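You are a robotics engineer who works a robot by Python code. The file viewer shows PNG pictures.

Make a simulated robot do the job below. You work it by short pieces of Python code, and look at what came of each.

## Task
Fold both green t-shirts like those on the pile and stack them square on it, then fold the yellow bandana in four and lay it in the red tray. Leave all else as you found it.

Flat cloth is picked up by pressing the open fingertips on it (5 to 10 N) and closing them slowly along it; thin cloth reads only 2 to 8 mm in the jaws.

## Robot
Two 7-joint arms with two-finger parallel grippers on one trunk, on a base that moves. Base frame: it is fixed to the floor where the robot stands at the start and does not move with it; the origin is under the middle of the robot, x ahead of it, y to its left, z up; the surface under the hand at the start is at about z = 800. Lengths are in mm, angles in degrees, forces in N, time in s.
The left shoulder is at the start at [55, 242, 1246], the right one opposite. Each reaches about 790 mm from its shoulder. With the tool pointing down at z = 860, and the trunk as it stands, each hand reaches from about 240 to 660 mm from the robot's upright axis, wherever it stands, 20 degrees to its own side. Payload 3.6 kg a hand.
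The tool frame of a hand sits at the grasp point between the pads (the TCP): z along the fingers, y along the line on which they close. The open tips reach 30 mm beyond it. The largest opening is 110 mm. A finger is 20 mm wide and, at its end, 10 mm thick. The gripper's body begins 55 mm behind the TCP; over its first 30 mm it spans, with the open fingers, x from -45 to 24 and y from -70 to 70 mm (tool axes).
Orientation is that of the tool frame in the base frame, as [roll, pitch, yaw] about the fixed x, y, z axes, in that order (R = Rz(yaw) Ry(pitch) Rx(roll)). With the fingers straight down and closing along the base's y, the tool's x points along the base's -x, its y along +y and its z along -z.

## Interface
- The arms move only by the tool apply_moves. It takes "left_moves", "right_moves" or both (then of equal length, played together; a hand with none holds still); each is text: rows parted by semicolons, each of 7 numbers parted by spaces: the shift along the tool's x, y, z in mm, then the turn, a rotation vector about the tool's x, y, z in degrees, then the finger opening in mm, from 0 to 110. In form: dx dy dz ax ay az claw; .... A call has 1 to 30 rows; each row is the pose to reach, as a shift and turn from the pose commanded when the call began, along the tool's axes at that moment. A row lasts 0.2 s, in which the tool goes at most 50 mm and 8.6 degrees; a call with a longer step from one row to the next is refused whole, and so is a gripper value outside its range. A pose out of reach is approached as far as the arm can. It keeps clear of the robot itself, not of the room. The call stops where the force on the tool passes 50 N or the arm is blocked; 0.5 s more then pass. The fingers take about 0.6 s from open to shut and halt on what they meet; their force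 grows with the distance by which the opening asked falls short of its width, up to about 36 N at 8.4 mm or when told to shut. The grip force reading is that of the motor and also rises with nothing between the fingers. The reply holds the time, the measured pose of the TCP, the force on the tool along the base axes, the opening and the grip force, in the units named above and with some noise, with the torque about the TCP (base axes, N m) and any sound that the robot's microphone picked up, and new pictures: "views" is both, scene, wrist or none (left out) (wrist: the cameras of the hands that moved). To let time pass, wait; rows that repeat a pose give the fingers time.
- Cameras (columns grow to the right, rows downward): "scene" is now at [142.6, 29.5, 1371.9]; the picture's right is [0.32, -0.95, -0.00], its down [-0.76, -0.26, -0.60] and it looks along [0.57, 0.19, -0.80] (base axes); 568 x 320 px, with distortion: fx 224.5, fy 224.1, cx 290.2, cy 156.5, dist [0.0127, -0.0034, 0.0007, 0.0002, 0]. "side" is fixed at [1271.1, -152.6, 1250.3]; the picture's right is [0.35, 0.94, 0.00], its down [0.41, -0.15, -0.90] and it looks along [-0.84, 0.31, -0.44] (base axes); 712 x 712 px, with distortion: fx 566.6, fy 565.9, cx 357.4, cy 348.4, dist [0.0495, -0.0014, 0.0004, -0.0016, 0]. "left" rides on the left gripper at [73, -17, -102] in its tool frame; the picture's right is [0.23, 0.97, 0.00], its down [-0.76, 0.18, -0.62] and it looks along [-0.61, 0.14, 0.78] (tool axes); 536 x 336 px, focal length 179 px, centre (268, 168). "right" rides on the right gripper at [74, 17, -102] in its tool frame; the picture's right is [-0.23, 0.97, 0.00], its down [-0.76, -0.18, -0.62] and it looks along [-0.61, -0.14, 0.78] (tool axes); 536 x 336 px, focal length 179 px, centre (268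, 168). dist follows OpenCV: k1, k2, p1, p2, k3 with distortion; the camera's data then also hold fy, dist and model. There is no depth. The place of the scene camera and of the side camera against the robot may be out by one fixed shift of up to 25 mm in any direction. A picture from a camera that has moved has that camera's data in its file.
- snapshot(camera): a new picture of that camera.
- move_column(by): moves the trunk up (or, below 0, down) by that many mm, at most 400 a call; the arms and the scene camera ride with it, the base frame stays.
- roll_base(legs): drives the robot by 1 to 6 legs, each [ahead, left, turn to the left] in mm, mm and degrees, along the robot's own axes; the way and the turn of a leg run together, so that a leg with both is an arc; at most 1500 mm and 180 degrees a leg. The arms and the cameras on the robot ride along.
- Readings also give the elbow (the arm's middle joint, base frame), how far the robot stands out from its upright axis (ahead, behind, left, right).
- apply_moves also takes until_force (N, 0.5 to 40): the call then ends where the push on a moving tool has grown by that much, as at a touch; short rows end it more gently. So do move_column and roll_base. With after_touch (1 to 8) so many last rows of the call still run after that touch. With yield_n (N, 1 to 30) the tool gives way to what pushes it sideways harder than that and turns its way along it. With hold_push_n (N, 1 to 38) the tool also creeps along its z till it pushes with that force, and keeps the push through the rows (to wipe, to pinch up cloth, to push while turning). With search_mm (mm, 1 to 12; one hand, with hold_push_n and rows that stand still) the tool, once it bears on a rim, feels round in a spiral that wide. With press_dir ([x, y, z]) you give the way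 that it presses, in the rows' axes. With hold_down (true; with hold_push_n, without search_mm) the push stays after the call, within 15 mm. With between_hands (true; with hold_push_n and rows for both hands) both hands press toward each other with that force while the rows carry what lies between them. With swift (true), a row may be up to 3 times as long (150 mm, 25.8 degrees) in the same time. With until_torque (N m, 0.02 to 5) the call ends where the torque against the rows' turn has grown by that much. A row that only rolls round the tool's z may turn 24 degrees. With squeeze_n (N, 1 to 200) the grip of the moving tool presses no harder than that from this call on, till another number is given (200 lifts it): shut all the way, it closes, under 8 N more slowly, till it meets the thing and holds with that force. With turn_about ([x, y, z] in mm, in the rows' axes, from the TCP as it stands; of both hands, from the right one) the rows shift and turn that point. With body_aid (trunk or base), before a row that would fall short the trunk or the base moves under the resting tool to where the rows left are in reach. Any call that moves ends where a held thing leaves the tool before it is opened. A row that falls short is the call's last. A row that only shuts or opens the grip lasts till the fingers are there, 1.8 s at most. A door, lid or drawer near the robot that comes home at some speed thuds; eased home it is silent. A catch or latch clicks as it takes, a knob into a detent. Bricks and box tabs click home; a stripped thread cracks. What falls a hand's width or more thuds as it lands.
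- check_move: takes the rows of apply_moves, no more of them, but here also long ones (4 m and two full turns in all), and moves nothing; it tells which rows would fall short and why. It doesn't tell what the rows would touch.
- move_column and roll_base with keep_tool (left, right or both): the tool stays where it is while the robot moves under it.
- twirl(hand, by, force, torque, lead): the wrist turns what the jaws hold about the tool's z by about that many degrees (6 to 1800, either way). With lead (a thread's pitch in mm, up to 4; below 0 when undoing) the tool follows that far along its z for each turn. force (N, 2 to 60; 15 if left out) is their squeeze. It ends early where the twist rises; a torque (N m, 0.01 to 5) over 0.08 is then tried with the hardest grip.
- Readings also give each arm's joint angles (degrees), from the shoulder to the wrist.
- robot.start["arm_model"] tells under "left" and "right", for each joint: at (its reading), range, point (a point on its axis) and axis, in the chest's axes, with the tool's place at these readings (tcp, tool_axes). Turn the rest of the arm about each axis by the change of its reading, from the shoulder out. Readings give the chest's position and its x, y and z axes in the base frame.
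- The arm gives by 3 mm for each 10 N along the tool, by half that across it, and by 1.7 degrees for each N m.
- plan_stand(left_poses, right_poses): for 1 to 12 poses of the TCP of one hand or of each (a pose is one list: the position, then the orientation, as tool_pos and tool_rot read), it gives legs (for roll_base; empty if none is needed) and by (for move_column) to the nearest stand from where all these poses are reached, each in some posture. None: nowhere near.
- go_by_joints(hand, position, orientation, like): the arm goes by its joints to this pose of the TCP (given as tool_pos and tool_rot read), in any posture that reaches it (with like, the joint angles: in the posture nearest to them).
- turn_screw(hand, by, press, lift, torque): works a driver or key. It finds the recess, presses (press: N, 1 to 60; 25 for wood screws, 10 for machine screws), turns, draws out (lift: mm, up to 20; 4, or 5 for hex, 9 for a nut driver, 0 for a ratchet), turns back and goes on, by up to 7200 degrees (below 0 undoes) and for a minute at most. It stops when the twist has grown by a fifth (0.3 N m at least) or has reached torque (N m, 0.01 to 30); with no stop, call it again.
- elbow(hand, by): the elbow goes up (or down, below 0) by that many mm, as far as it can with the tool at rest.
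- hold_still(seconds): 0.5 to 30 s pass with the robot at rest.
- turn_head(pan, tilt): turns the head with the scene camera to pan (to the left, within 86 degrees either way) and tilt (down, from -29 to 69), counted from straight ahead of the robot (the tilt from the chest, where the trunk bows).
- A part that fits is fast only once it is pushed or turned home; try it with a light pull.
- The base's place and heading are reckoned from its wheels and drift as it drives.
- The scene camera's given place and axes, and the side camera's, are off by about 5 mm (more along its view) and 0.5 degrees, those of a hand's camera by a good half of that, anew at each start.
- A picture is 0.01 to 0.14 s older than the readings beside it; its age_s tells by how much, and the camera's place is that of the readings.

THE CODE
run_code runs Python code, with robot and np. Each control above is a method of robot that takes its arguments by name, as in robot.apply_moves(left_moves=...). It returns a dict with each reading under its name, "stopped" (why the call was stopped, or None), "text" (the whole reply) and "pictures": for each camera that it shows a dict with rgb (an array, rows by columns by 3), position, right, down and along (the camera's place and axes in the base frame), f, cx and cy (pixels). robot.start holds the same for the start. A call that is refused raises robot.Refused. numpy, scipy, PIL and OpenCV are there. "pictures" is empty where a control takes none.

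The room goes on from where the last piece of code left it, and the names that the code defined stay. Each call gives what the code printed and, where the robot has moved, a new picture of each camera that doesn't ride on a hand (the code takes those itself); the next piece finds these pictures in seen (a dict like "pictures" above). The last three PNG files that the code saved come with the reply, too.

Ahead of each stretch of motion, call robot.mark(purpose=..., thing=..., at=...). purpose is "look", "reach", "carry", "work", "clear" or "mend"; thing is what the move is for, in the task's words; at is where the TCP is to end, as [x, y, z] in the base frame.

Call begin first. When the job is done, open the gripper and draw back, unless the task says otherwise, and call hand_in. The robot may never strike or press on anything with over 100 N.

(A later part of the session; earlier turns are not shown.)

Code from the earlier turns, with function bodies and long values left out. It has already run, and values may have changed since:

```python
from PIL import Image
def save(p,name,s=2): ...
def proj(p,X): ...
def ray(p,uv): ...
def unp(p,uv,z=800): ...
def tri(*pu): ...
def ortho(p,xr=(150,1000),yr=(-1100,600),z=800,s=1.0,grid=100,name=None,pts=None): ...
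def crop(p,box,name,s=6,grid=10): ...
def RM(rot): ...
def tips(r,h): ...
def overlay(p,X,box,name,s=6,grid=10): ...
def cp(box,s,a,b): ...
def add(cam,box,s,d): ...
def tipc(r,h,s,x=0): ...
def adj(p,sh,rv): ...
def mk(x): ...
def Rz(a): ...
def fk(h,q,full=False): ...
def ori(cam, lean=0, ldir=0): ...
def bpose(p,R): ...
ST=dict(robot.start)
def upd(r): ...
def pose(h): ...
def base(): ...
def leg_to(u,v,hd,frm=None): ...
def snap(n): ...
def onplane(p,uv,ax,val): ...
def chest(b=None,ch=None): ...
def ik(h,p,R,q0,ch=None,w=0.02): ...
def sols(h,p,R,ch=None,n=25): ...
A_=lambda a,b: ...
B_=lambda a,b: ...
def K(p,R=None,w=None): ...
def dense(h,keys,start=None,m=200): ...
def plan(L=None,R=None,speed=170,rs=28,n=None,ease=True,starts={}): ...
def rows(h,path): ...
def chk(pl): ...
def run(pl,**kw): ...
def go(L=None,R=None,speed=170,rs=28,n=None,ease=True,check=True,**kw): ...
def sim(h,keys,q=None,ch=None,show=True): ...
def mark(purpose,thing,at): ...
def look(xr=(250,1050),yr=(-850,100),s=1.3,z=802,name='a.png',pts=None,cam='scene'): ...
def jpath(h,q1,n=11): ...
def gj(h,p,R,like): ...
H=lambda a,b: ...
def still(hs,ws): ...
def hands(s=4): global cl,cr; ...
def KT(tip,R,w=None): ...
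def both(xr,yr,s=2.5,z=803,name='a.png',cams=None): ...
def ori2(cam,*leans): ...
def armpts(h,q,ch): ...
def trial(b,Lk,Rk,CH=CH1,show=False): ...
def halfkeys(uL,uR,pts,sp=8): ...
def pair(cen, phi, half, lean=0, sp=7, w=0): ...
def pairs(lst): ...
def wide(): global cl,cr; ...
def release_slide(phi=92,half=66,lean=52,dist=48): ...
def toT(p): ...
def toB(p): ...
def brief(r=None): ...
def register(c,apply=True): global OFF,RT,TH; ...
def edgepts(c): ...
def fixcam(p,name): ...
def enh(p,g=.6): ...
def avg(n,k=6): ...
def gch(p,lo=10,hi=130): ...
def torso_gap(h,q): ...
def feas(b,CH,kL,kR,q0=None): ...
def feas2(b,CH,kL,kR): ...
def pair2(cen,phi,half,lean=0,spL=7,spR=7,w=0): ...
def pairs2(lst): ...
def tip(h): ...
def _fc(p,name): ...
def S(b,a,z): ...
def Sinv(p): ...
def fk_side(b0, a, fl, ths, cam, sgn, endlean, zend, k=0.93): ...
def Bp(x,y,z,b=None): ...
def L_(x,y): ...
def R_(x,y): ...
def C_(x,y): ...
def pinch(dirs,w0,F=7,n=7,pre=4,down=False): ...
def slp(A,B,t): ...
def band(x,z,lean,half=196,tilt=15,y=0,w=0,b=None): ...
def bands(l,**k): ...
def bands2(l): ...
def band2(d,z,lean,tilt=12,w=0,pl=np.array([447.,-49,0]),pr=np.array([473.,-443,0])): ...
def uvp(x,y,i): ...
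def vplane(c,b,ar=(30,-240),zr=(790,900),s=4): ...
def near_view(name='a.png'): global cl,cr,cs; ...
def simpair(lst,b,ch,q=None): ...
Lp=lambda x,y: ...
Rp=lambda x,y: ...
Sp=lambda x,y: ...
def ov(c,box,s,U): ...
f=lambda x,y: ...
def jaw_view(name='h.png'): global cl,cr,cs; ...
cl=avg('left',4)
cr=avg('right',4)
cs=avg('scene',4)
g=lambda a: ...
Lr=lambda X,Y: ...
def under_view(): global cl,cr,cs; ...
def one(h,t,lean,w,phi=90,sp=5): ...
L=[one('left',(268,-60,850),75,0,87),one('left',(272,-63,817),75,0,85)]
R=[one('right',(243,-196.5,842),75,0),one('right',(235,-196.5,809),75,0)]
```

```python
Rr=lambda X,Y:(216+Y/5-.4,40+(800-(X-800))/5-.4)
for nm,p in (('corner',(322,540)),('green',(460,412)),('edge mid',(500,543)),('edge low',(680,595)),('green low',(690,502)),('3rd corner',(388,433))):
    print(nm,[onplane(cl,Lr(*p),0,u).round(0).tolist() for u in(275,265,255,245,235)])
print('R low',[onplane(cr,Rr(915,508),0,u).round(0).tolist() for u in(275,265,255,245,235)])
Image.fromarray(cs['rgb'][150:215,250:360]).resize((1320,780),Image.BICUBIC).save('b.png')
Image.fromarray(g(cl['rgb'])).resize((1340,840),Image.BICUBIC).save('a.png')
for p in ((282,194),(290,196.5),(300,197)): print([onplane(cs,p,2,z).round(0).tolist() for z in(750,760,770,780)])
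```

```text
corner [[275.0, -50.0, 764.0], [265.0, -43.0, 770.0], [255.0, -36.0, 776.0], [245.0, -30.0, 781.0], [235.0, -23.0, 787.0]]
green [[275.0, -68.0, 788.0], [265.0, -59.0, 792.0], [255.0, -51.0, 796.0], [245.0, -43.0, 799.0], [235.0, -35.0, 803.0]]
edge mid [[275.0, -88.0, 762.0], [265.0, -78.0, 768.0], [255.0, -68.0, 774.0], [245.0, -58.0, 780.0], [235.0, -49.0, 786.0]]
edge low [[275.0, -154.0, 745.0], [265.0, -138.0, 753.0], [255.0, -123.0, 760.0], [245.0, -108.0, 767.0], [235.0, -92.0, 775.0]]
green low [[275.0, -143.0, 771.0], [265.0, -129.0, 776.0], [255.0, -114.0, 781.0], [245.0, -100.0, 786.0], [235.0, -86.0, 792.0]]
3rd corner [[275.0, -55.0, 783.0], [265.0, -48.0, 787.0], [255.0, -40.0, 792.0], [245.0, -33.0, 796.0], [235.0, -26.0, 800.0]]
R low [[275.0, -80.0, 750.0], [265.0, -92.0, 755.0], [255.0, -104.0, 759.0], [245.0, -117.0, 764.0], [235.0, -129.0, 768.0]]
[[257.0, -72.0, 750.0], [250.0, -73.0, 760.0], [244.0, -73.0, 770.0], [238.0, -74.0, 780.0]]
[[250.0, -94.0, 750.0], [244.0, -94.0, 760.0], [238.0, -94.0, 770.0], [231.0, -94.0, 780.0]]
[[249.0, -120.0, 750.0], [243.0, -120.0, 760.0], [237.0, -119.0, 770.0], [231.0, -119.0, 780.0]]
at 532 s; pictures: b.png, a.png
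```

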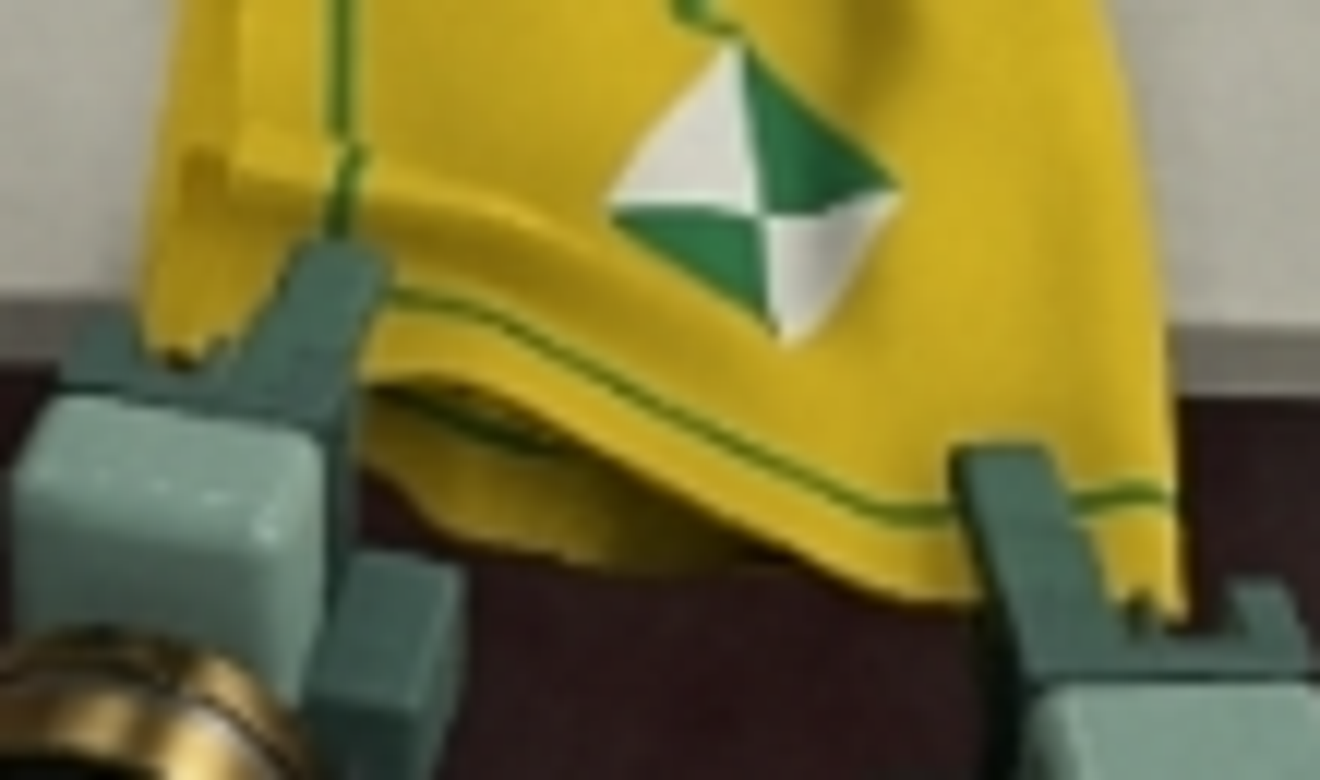

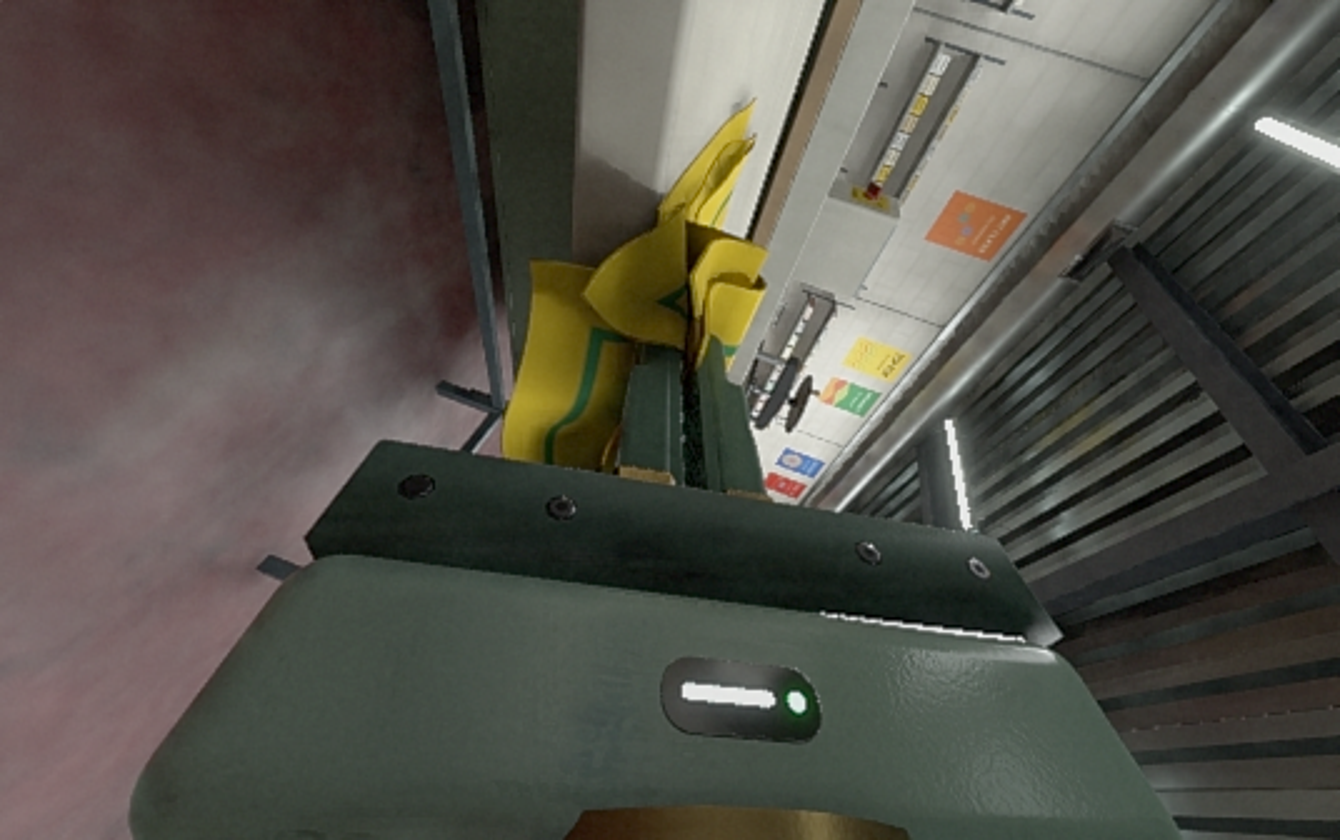

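```python
L=[one('left',(272,-63,822),75,24,85),one('left',(258,-63,817),78,36,86),one('left',(230,-64,806),85,56,87),one('left',(228,-65,794),90,72,88)]
pl=plan(L=L,speed=70,rs=22);print(chk(pl),len(pl['left']))
pl={'left':[(pose('left')[0]+[0,0,3],pose('left')[1],18)]+[(p,R_,max(w,22)) for p,R_,w in pl['left']]}
print(chk({'left':[one('left',(276,-65,794),90,72,88),one('left',(270,-65,806),88,0,88)]}))
mark('mend','yellow bandana',(198,-62,794))
r=run(pl)
def side_left():
    global cl,cr,cs
    cl=avg('left',4);cr=avg('right',4);cs=avg('scene',4)
    I=Image.new('RGB',(1600,1000))
    I.paste(Image.fromarray(g(cl['rgb'][20:200,180:380])).resize((1000,900),Image.BICUBIC).rotate(90,expand=True),(0,0))
    I.paste(Image.fromarray(cs['rgb'][125:225,240:380]).resize((700,500),Image.BICUBIC),(900,0))
    sd=avg('side',3);I.paste(Image.fromarray(sd['rgb'][270:395,150:325]).resize((700,500),Image.BICUBIC),(900,500))
    I.save('h.png')
side_left()
```

```text
6 rows: every row is in reach
True 6
2 rows: every row is in reach
True
left [197.5 -61.6 794.4] z [ 0.99 -0.12  0.  ] x [ 0.12  0.99 -0.  ] w 71.6 g 0.0 F [-0.3 -0.4 -0.4] q [  67   14 -128  101    5 -128   77] el [ 75. 191. 960.]
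right [ 206.7 -199.2  816.6] z [ 0.96  0.09 -0.26] x [ 0.08 -1.   -0.02] w 4.6 g 30.3 F [-1.1 -1.1  1.9] q [  72   28 -122  118   13 -120   67] el [  90. -467.  993.]
t 533.6 base [-250.  -113.1    1.3] chest [-184. -110. 1147.] bow 10.7
at 534 s; pictures: scene, side, h.png
```

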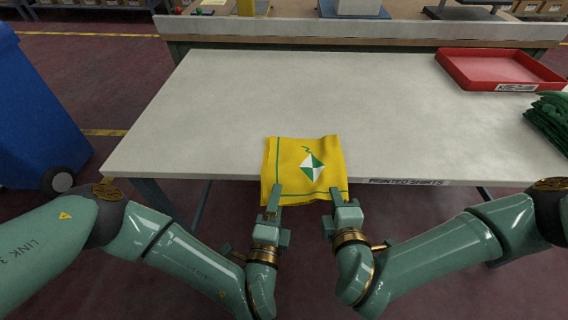

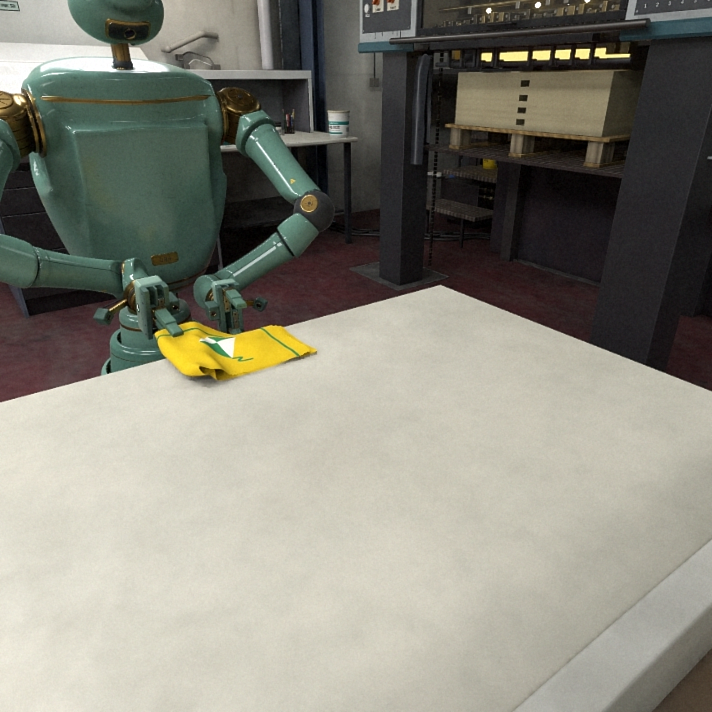

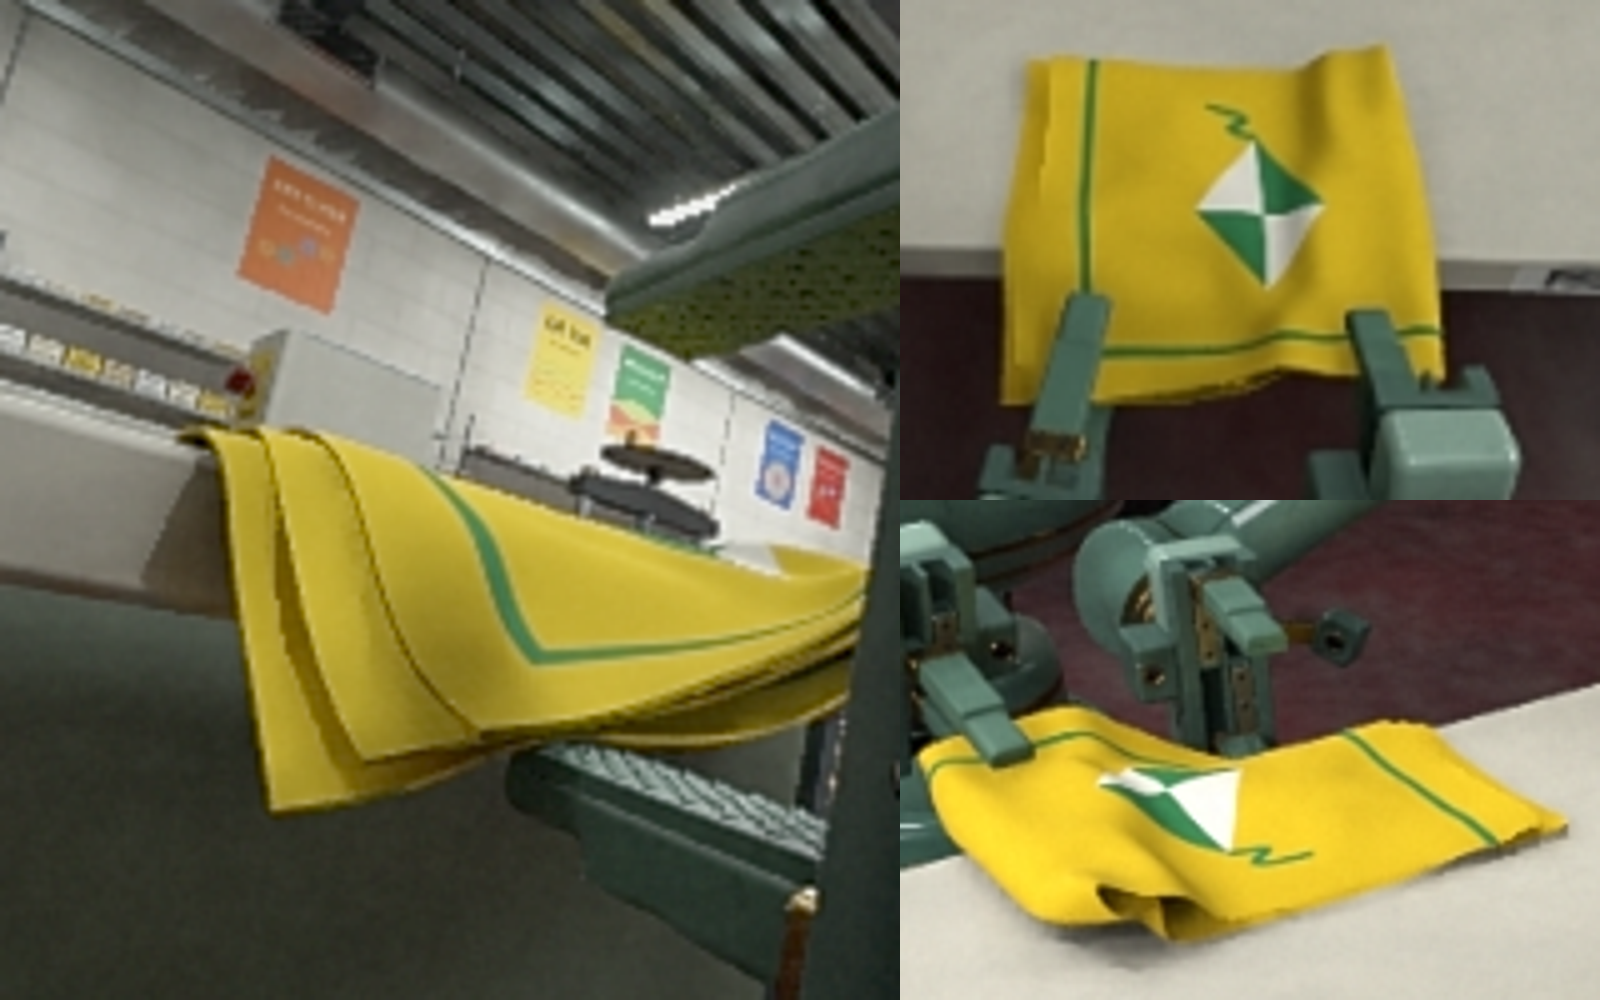

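```python
L=[one('left',(230,-78,784),93,80,86),one('left',(252,-94,783),95,80,84),one('left',(272,-98,786),95,80,84),
   one('left',(272,-88,797),94,62,85),one('left',(268,-72,812),90,44,87),one('left',(263,-60,822),85,32,89)]
pl=plan(L=L,speed=70,rs=22);print(chk(pl),len(pl['left']))
q=sim('left',pl['left'][::3])
for k in pl['left'][::3]:
    q=ik('left',k[0],k[1],q)[0];print(round(torso_gap('left',q)),end=' ')
```

```text
10 rows: every row is in reach
True 10
left [198. -66. 789.] [  67   13 -129   98    4 -127   78] err 0.0 0.0 el [ 74. 185. 957.]
left [224. -89. 780.] [  68    7 -132   88    1 -121   80] err 0.0 0.0 el [ 81. 156. 960.]
left [241. -76. 803.] [  73   10 -130   94    4 -120   77] err 0.0 0.0 el [ 94. 172. 982.]
left [233. -57. 825.] [  76   15 -126  106   12 -121   73] err 0.0 0.0 el [ 98. 199. 999.]
38 68 78 63
at 534 s; pictures: scene, side
```

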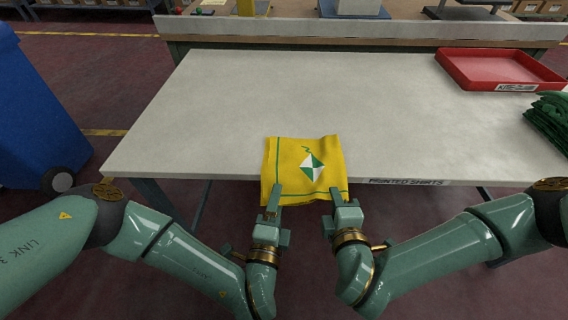

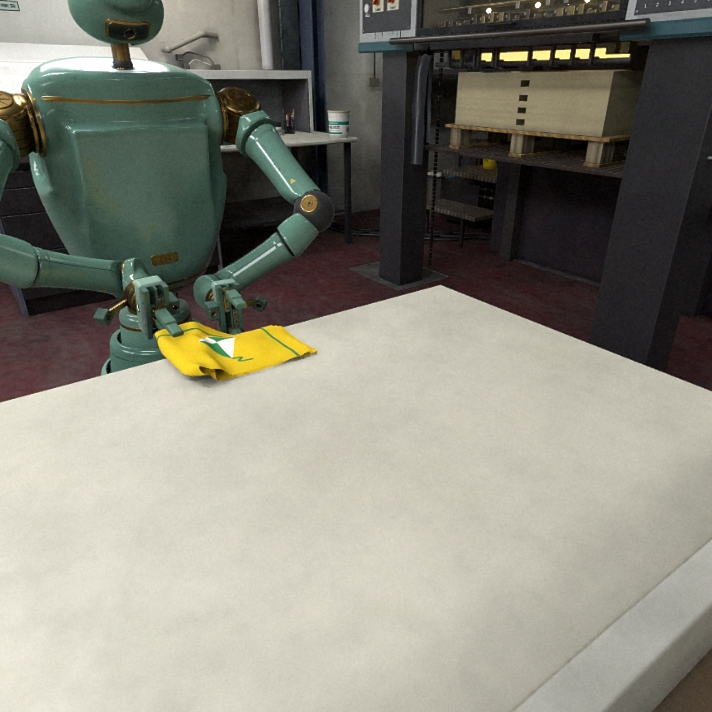

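```python
mark('mend','yellow bandana',(233,-57,825))
r=go(L=L[:3],speed=70,rs=22)
side_left()
```

```text
6 rows: every row is in reach
left [243.8 -92.2 783.5] z [ 0.98 -0.19  0.08] x [0.19 0.98 0.01] w 79.7 g 0.0 F [ 0.  -0.8 -0.5] q [  69    7 -130   86   -2 -116   77] el [ 83. 155. 964.]
right [ 206.5 -199.   816.5] z [ 0.96  0.09 -0.26] x [ 0.08 -1.   -0.02] w 4.6 g 30.9 F [-1.1 -1.2  2. ] q [  72   28 -122  118   13 -120   67] el [  90. -467.  993.]
t 535.2 base [-250.  -113.1    1.3] chest [-184. -110. 1148.] bow 10.6
at 535 s; pictures: scene, side, h.png
```

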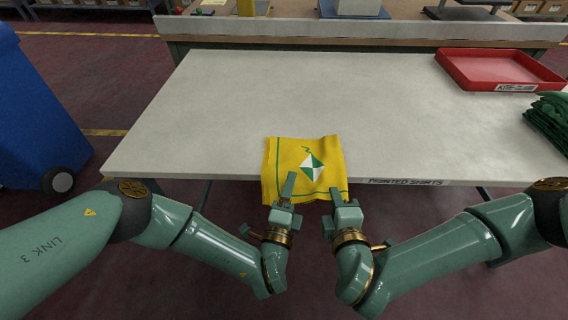

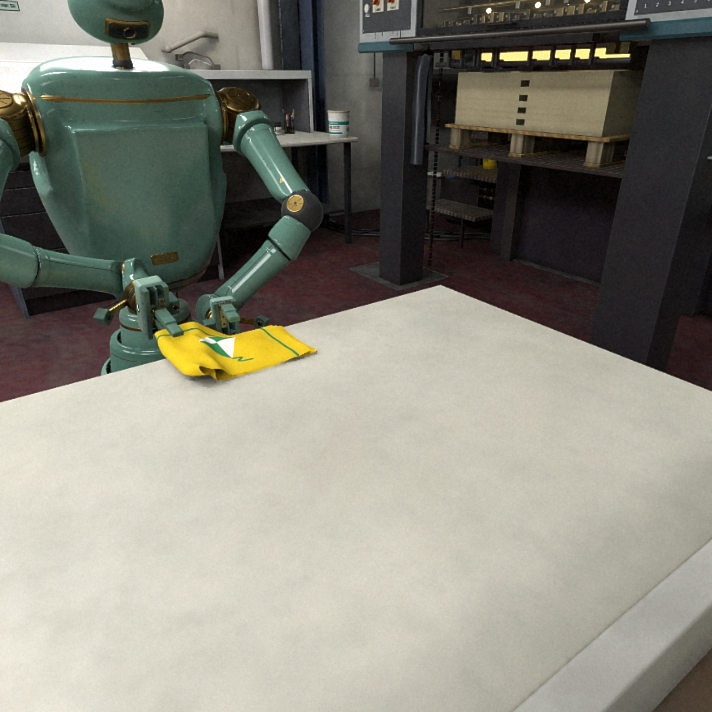

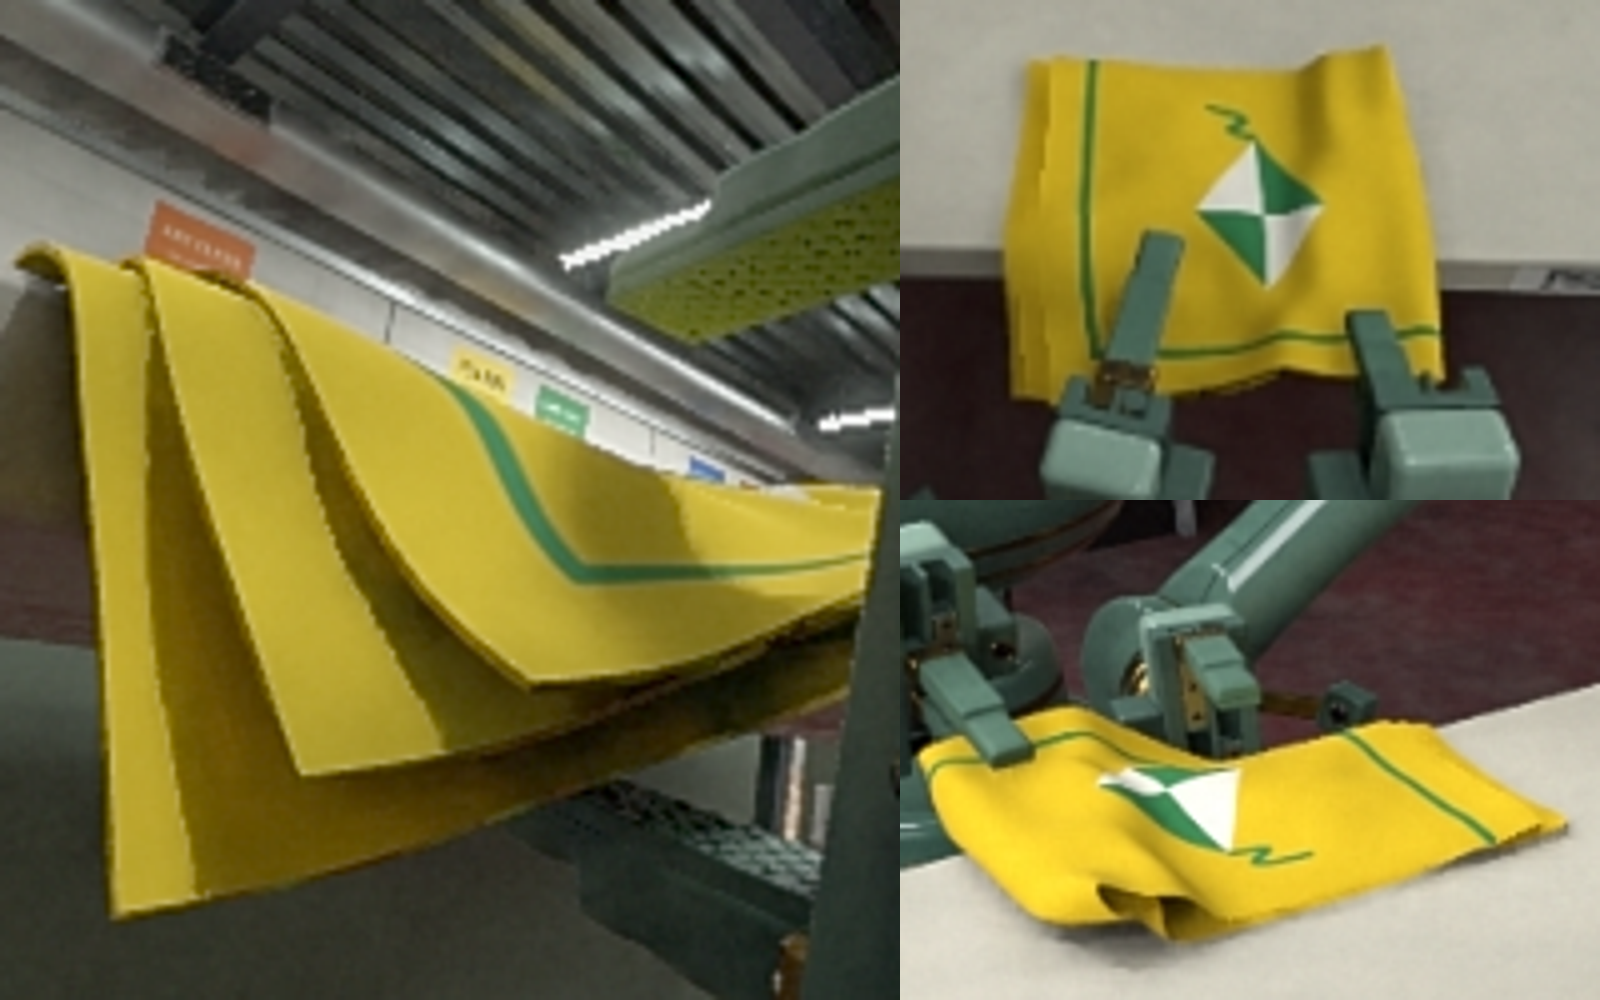

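```python
r=go(L=L[3:],speed=50,rs=15)
side_left()
```

```text
7 rows: every row is in reach
left [232.3 -56.1 823.7] z [ 0.99 -0.11 -0.08] x [ 0.11  0.99 -0.01] w 31.6 g 0.2 F [-0.2 -0.4 -0.7] q [  74   17 -124  106    8 -119   70] el [ 91. 206. 992.]
right [ 206.6 -199.1  816.5] z [ 0.96  0.09 -0.26] x [ 0.08 -1.   -0.02] w 4.6 g 30.4 F [-1.2 -1.   2. ] q [  72   28 -122  118   13 -120   67] el [  90. -467.  993.]
t 536.9 base [-250.  -113.1    1.3] chest [-184. -109. 1148.] bow 10.7
at 537 s; pictures: scene, side, h.png
```

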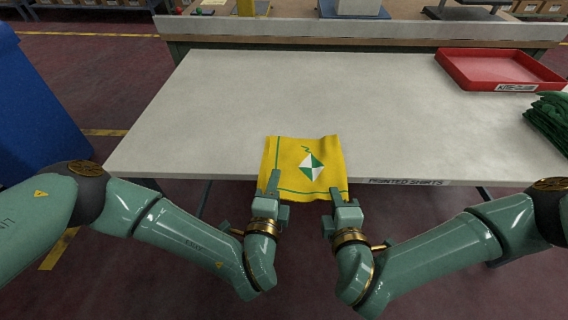

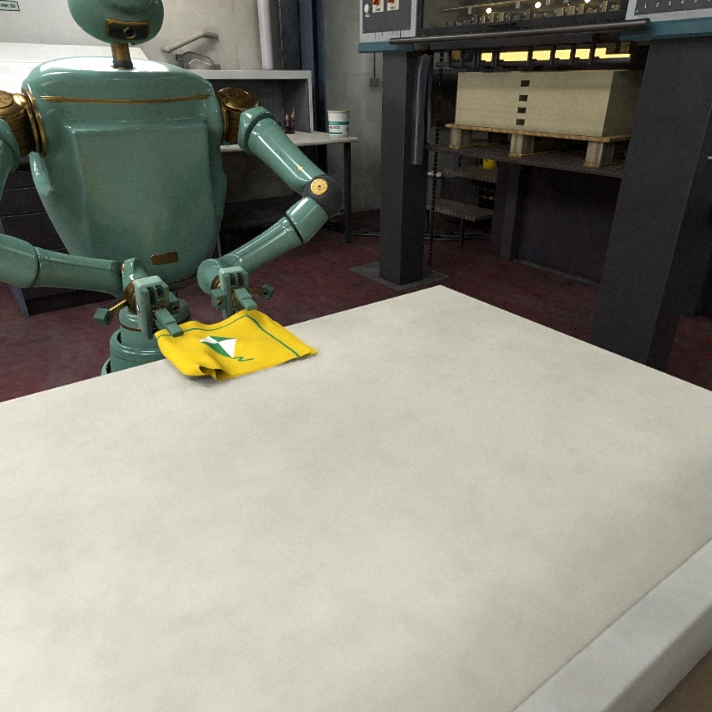

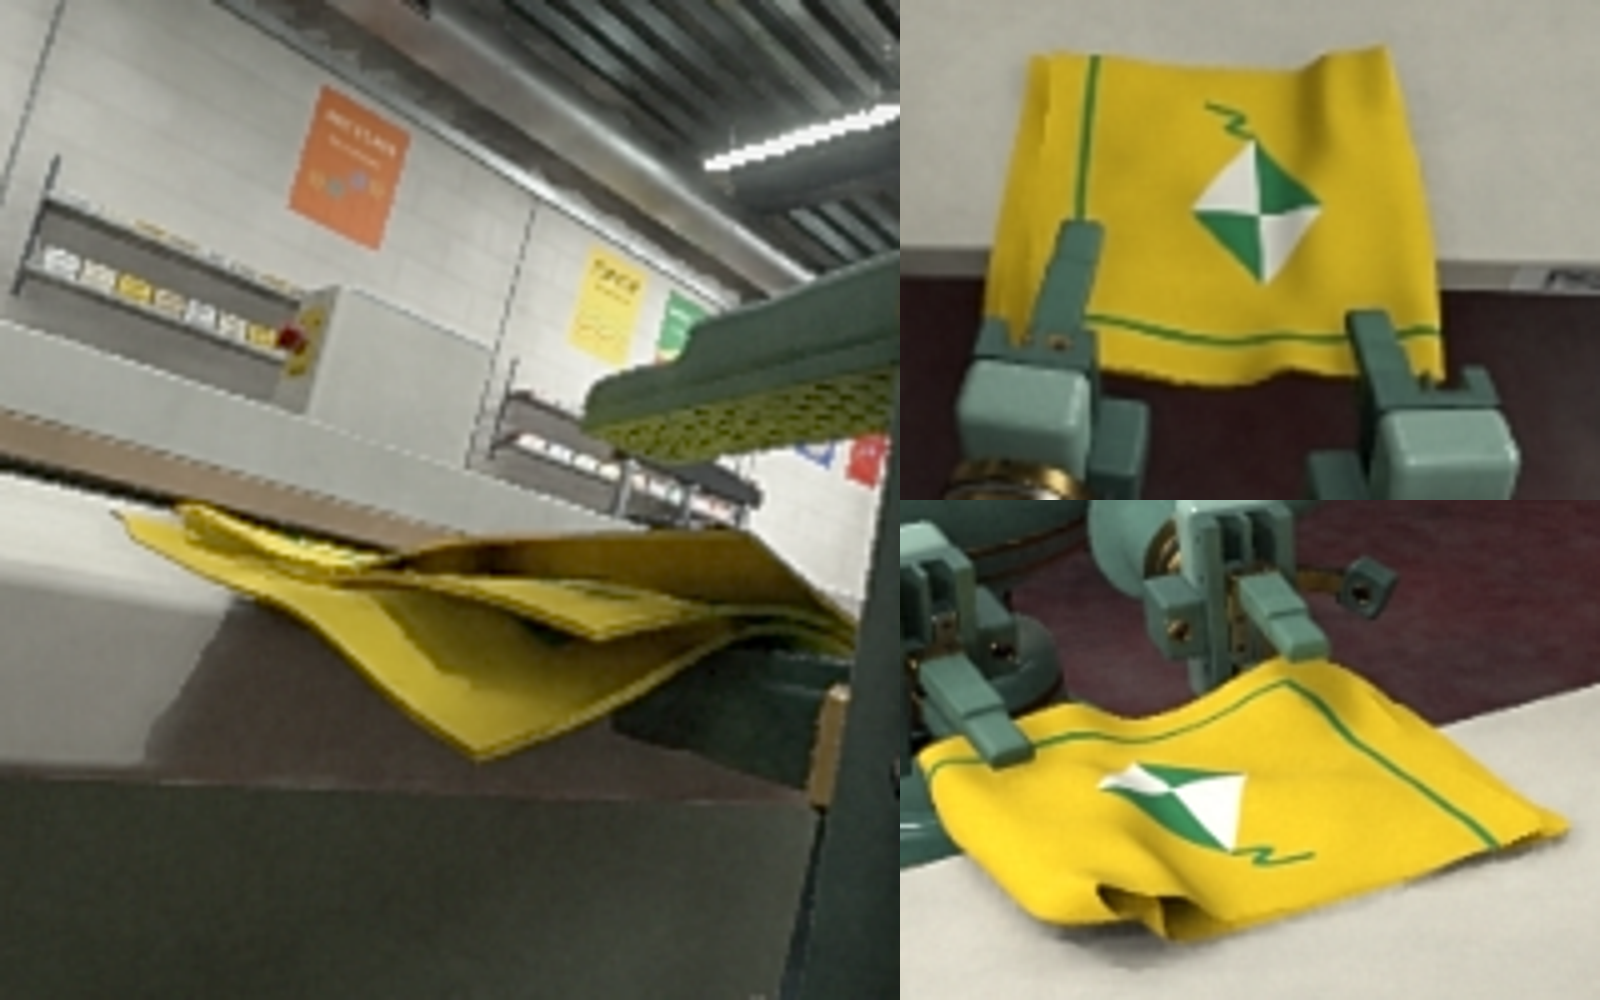

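```python
ws=[25,17,9,0,0,0]
r=run({'left':[one('left',(263,-60,822-(32-max(w,4))/2),85-(32-w)/32*4,w,89) for w in ws]})
if ST['left_grip_force']<20:
    r=upd(robot.apply_moves(left_moves='0 0 0 0 0 0 4.5;0 0 0 0 0 0 0;0 0 0 0 0 0 0'));brief(r)
assert ST['left_grip_force']>20
mark('mend','yellow bandana',(234,-199,815))
Rk=[one('right',(235,-196.5,808),76,22),one('right',(236,-196.5,805),78,40),one('right',(246,-196.5,804),80,42),one('right',(258,-196.5,804),81,42),one('right',(263,-196.5,805),81,36)]+[one('right',(263,-196.5,806+(36-w)/18),81,w) for w in(27,18,9,0,0,0)]
r=run({'right':Rk})
if ST['right_grip_force']<20:
    r=upd(robot.apply_moves(right_moves='0 0 0 0 0 0 4.5;0 0 0 0 0 0 0;0 0 0 0 0 0 0'));brief(r)
under_view()
```

```text
left [233.5 -57.4 812.7] z [ 0.98 -0.1  -0.15] x [ 0.1   0.99 -0.01] w 4.1 g 36.0 F [ 0.2 -0.2 -0.2] q [  74   16 -124  106   11 -116   68] el [ 92. 205. 992.]
right [ 206.6 -199.2  816.5] z [ 0.96  0.09 -0.26] x [ 0.08 -1.   -0.02] w 4.6 g 30.3 F [-1.  -1.   1.9] q [  72   28 -122  118   13 -120   67] el [  90. -467.  993.]
t 538.5 base [-250.  -113.1    1.3] chest [-184. -110. 1148.] bow 10.7
left [233.6 -57.4 812.7] z [ 0.98 -0.1  -0.15] x [ 0.1   0.99 -0.01] w 4.1 g 36.1 F [ 0.  -0.4 -0.3] q [  74   16 -124  105   11 -116   68] el [ 92. 205. 992.]
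right [ 232.8 -199.1  812.6] z [ 0.98  0.09 -0.16] x [ 0.09 -1.   -0.01] w 5.1 g 35.7 F [-1.6 -1.3  2.3] q [  73   26 -124  111    8 -118   70] el [  96. -457.  996.]
t 541.1 base [-250.  -113.1    1.3] chest [-184. -110. 1148.] bow 10.6
at 541 s; pictures: scene, side, h.png
```

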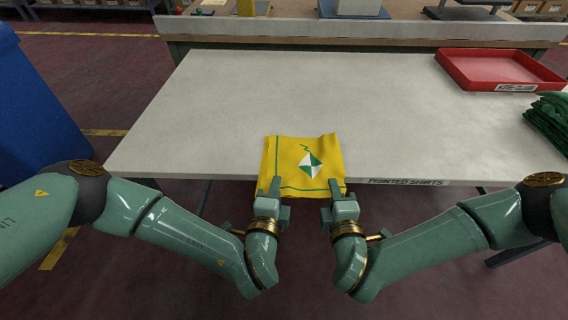

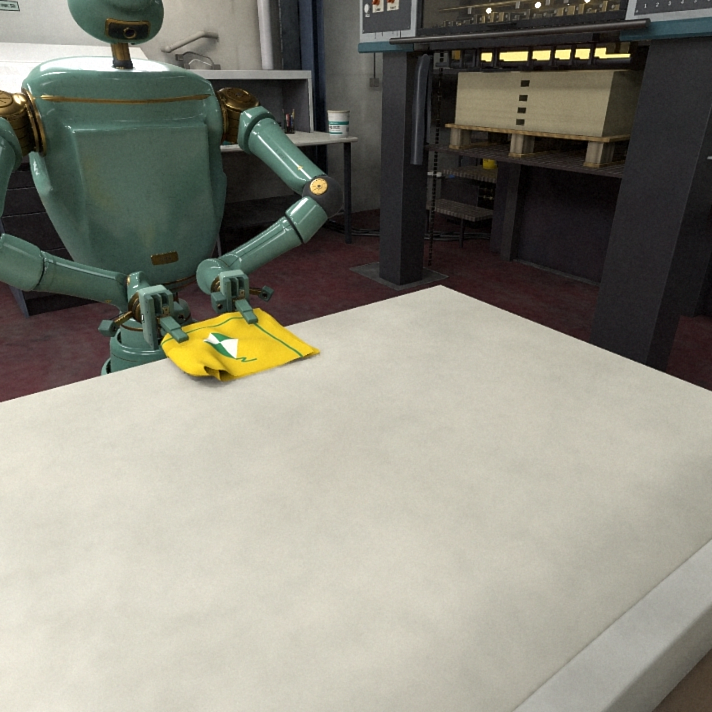

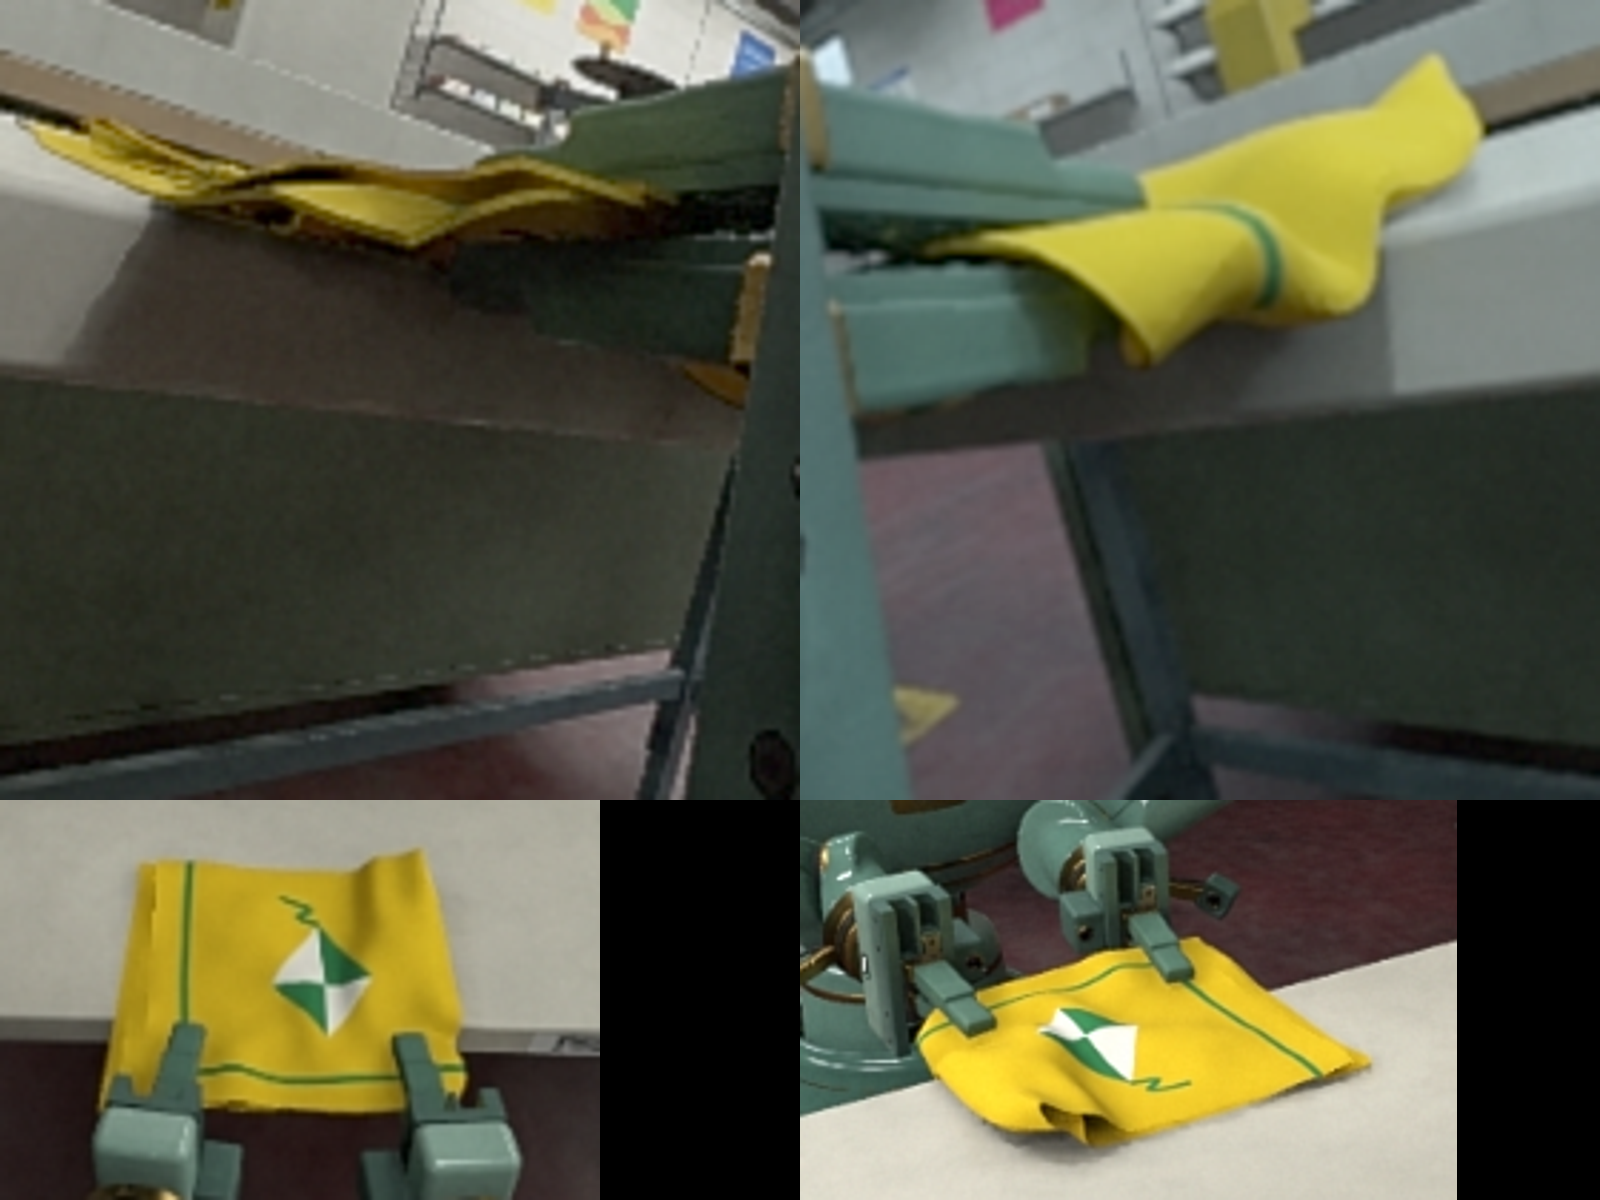

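```python
mark('carry','yellow bandana',(258,-128,890))
L=[one('left',(265,-60,830),80,0,89),one('left',(287,-60,882),77,0,89)]
R=[one('right',(265,-196.5,830),80,0),one('right',(287,-196.5,882),77,0)]
r=go(L=L,R=R,speed=80)
under_view()
```

```text
6 rows: every row is in reach
left [258.7 -56.6 889.3] z [ 0.97 -0.1  -0.23] x [ 0.1   0.99 -0.02] w 4.1 g 36.0 F [ 0.1 -0.7 -0.8] q [  84   21 -117  116   22 -113   60] el [ 111.  225. 1048.]
right [ 257.9 -199.8  888.4] z [ 0.97  0.09 -0.22] x [ 0.09 -1.   -0.02] w 5.1 g 36.0 F [-1.5 -0.8  1.6] q [  84   30 -118  122   19 -114   62] el [ 112. -477. 1050.]
t 542.8 base [-250.  -113.1    1.3] chest [-184. -110. 1148.] bow 10.6
at 543 s; pictures: scene, side, h.png
```

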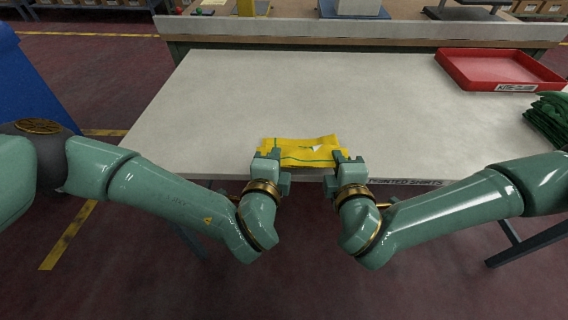

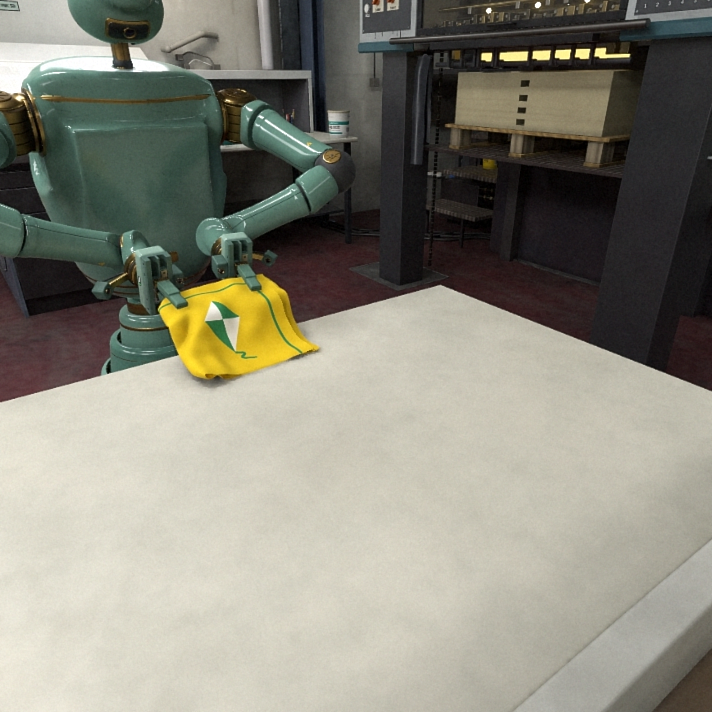

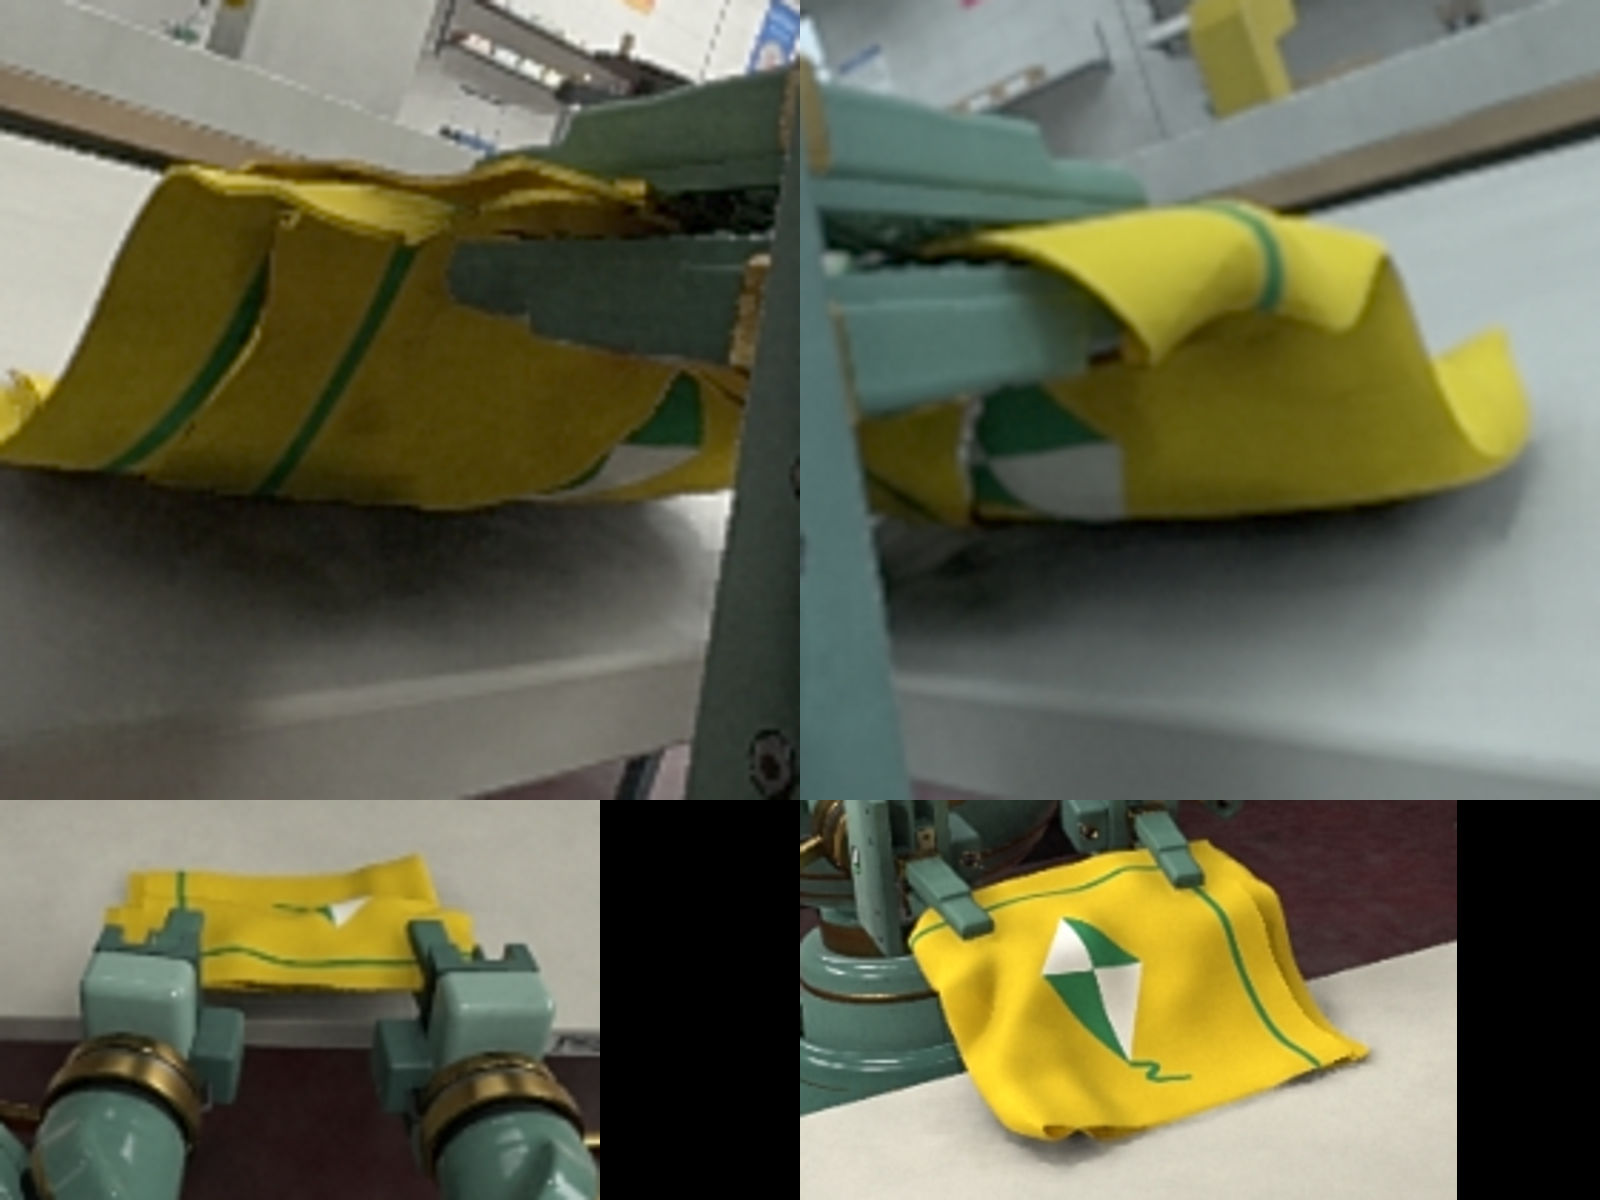

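```python
HF=68.3
kp=[((325,-128,945),90,HF,74,5,0),((350,-128,1000),90,HF,72,5,0),((370,-130,1045),90.5,HF,70,5,0)]
mark('carry','yellow bandana',(760,-905,850))
r=go(**pairs(kp),speed=150)
c=avg('scene',4);register(c)
ortho(c,xr=(250,1080),yr=(-1200,-600),s=1.2,z=838,grid=50,name='a.png')
under_view()
sd=avg('side',3);Image.fromarray(sd['rgb'][170:400,130:400]).resize((1080,920),Image.BICUBIC).save('b.png')
```

```text
7 rows: every row is in reach
left [ 341.6  -59.3 1054.7] z [ 0.94 -0.09 -0.34] x [ 0.08  1.   -0.03] w 4.1 g 35.9 F [-0.3 -0.4 -1.1] q [ 108   23 -103  113   49  -94   40] el [ 122.  237. 1179.]
right [ 343.2 -200.6 1056. ] z [ 0.94  0.1  -0.34] x [ 0.09 -1.   -0.03] w 5.1 g 36.2 F [-1.1 -1.1  1.7] q [ 111   34 -106  120   47  -91   38] el [ 115. -497. 1186.]
t 544.8 base [-250.  -113.1    1.3] chest [-184. -110. 1148.] bow 10.6
reg [-3.74  6.74 -0.42] {'near': (45, 0.7), 'far': (23, -4.0), 'left': (12, -0.1), 'right': (0, 0.0)}
at 546 s; pictures: scene, side, a.png, h.png, b.png
```

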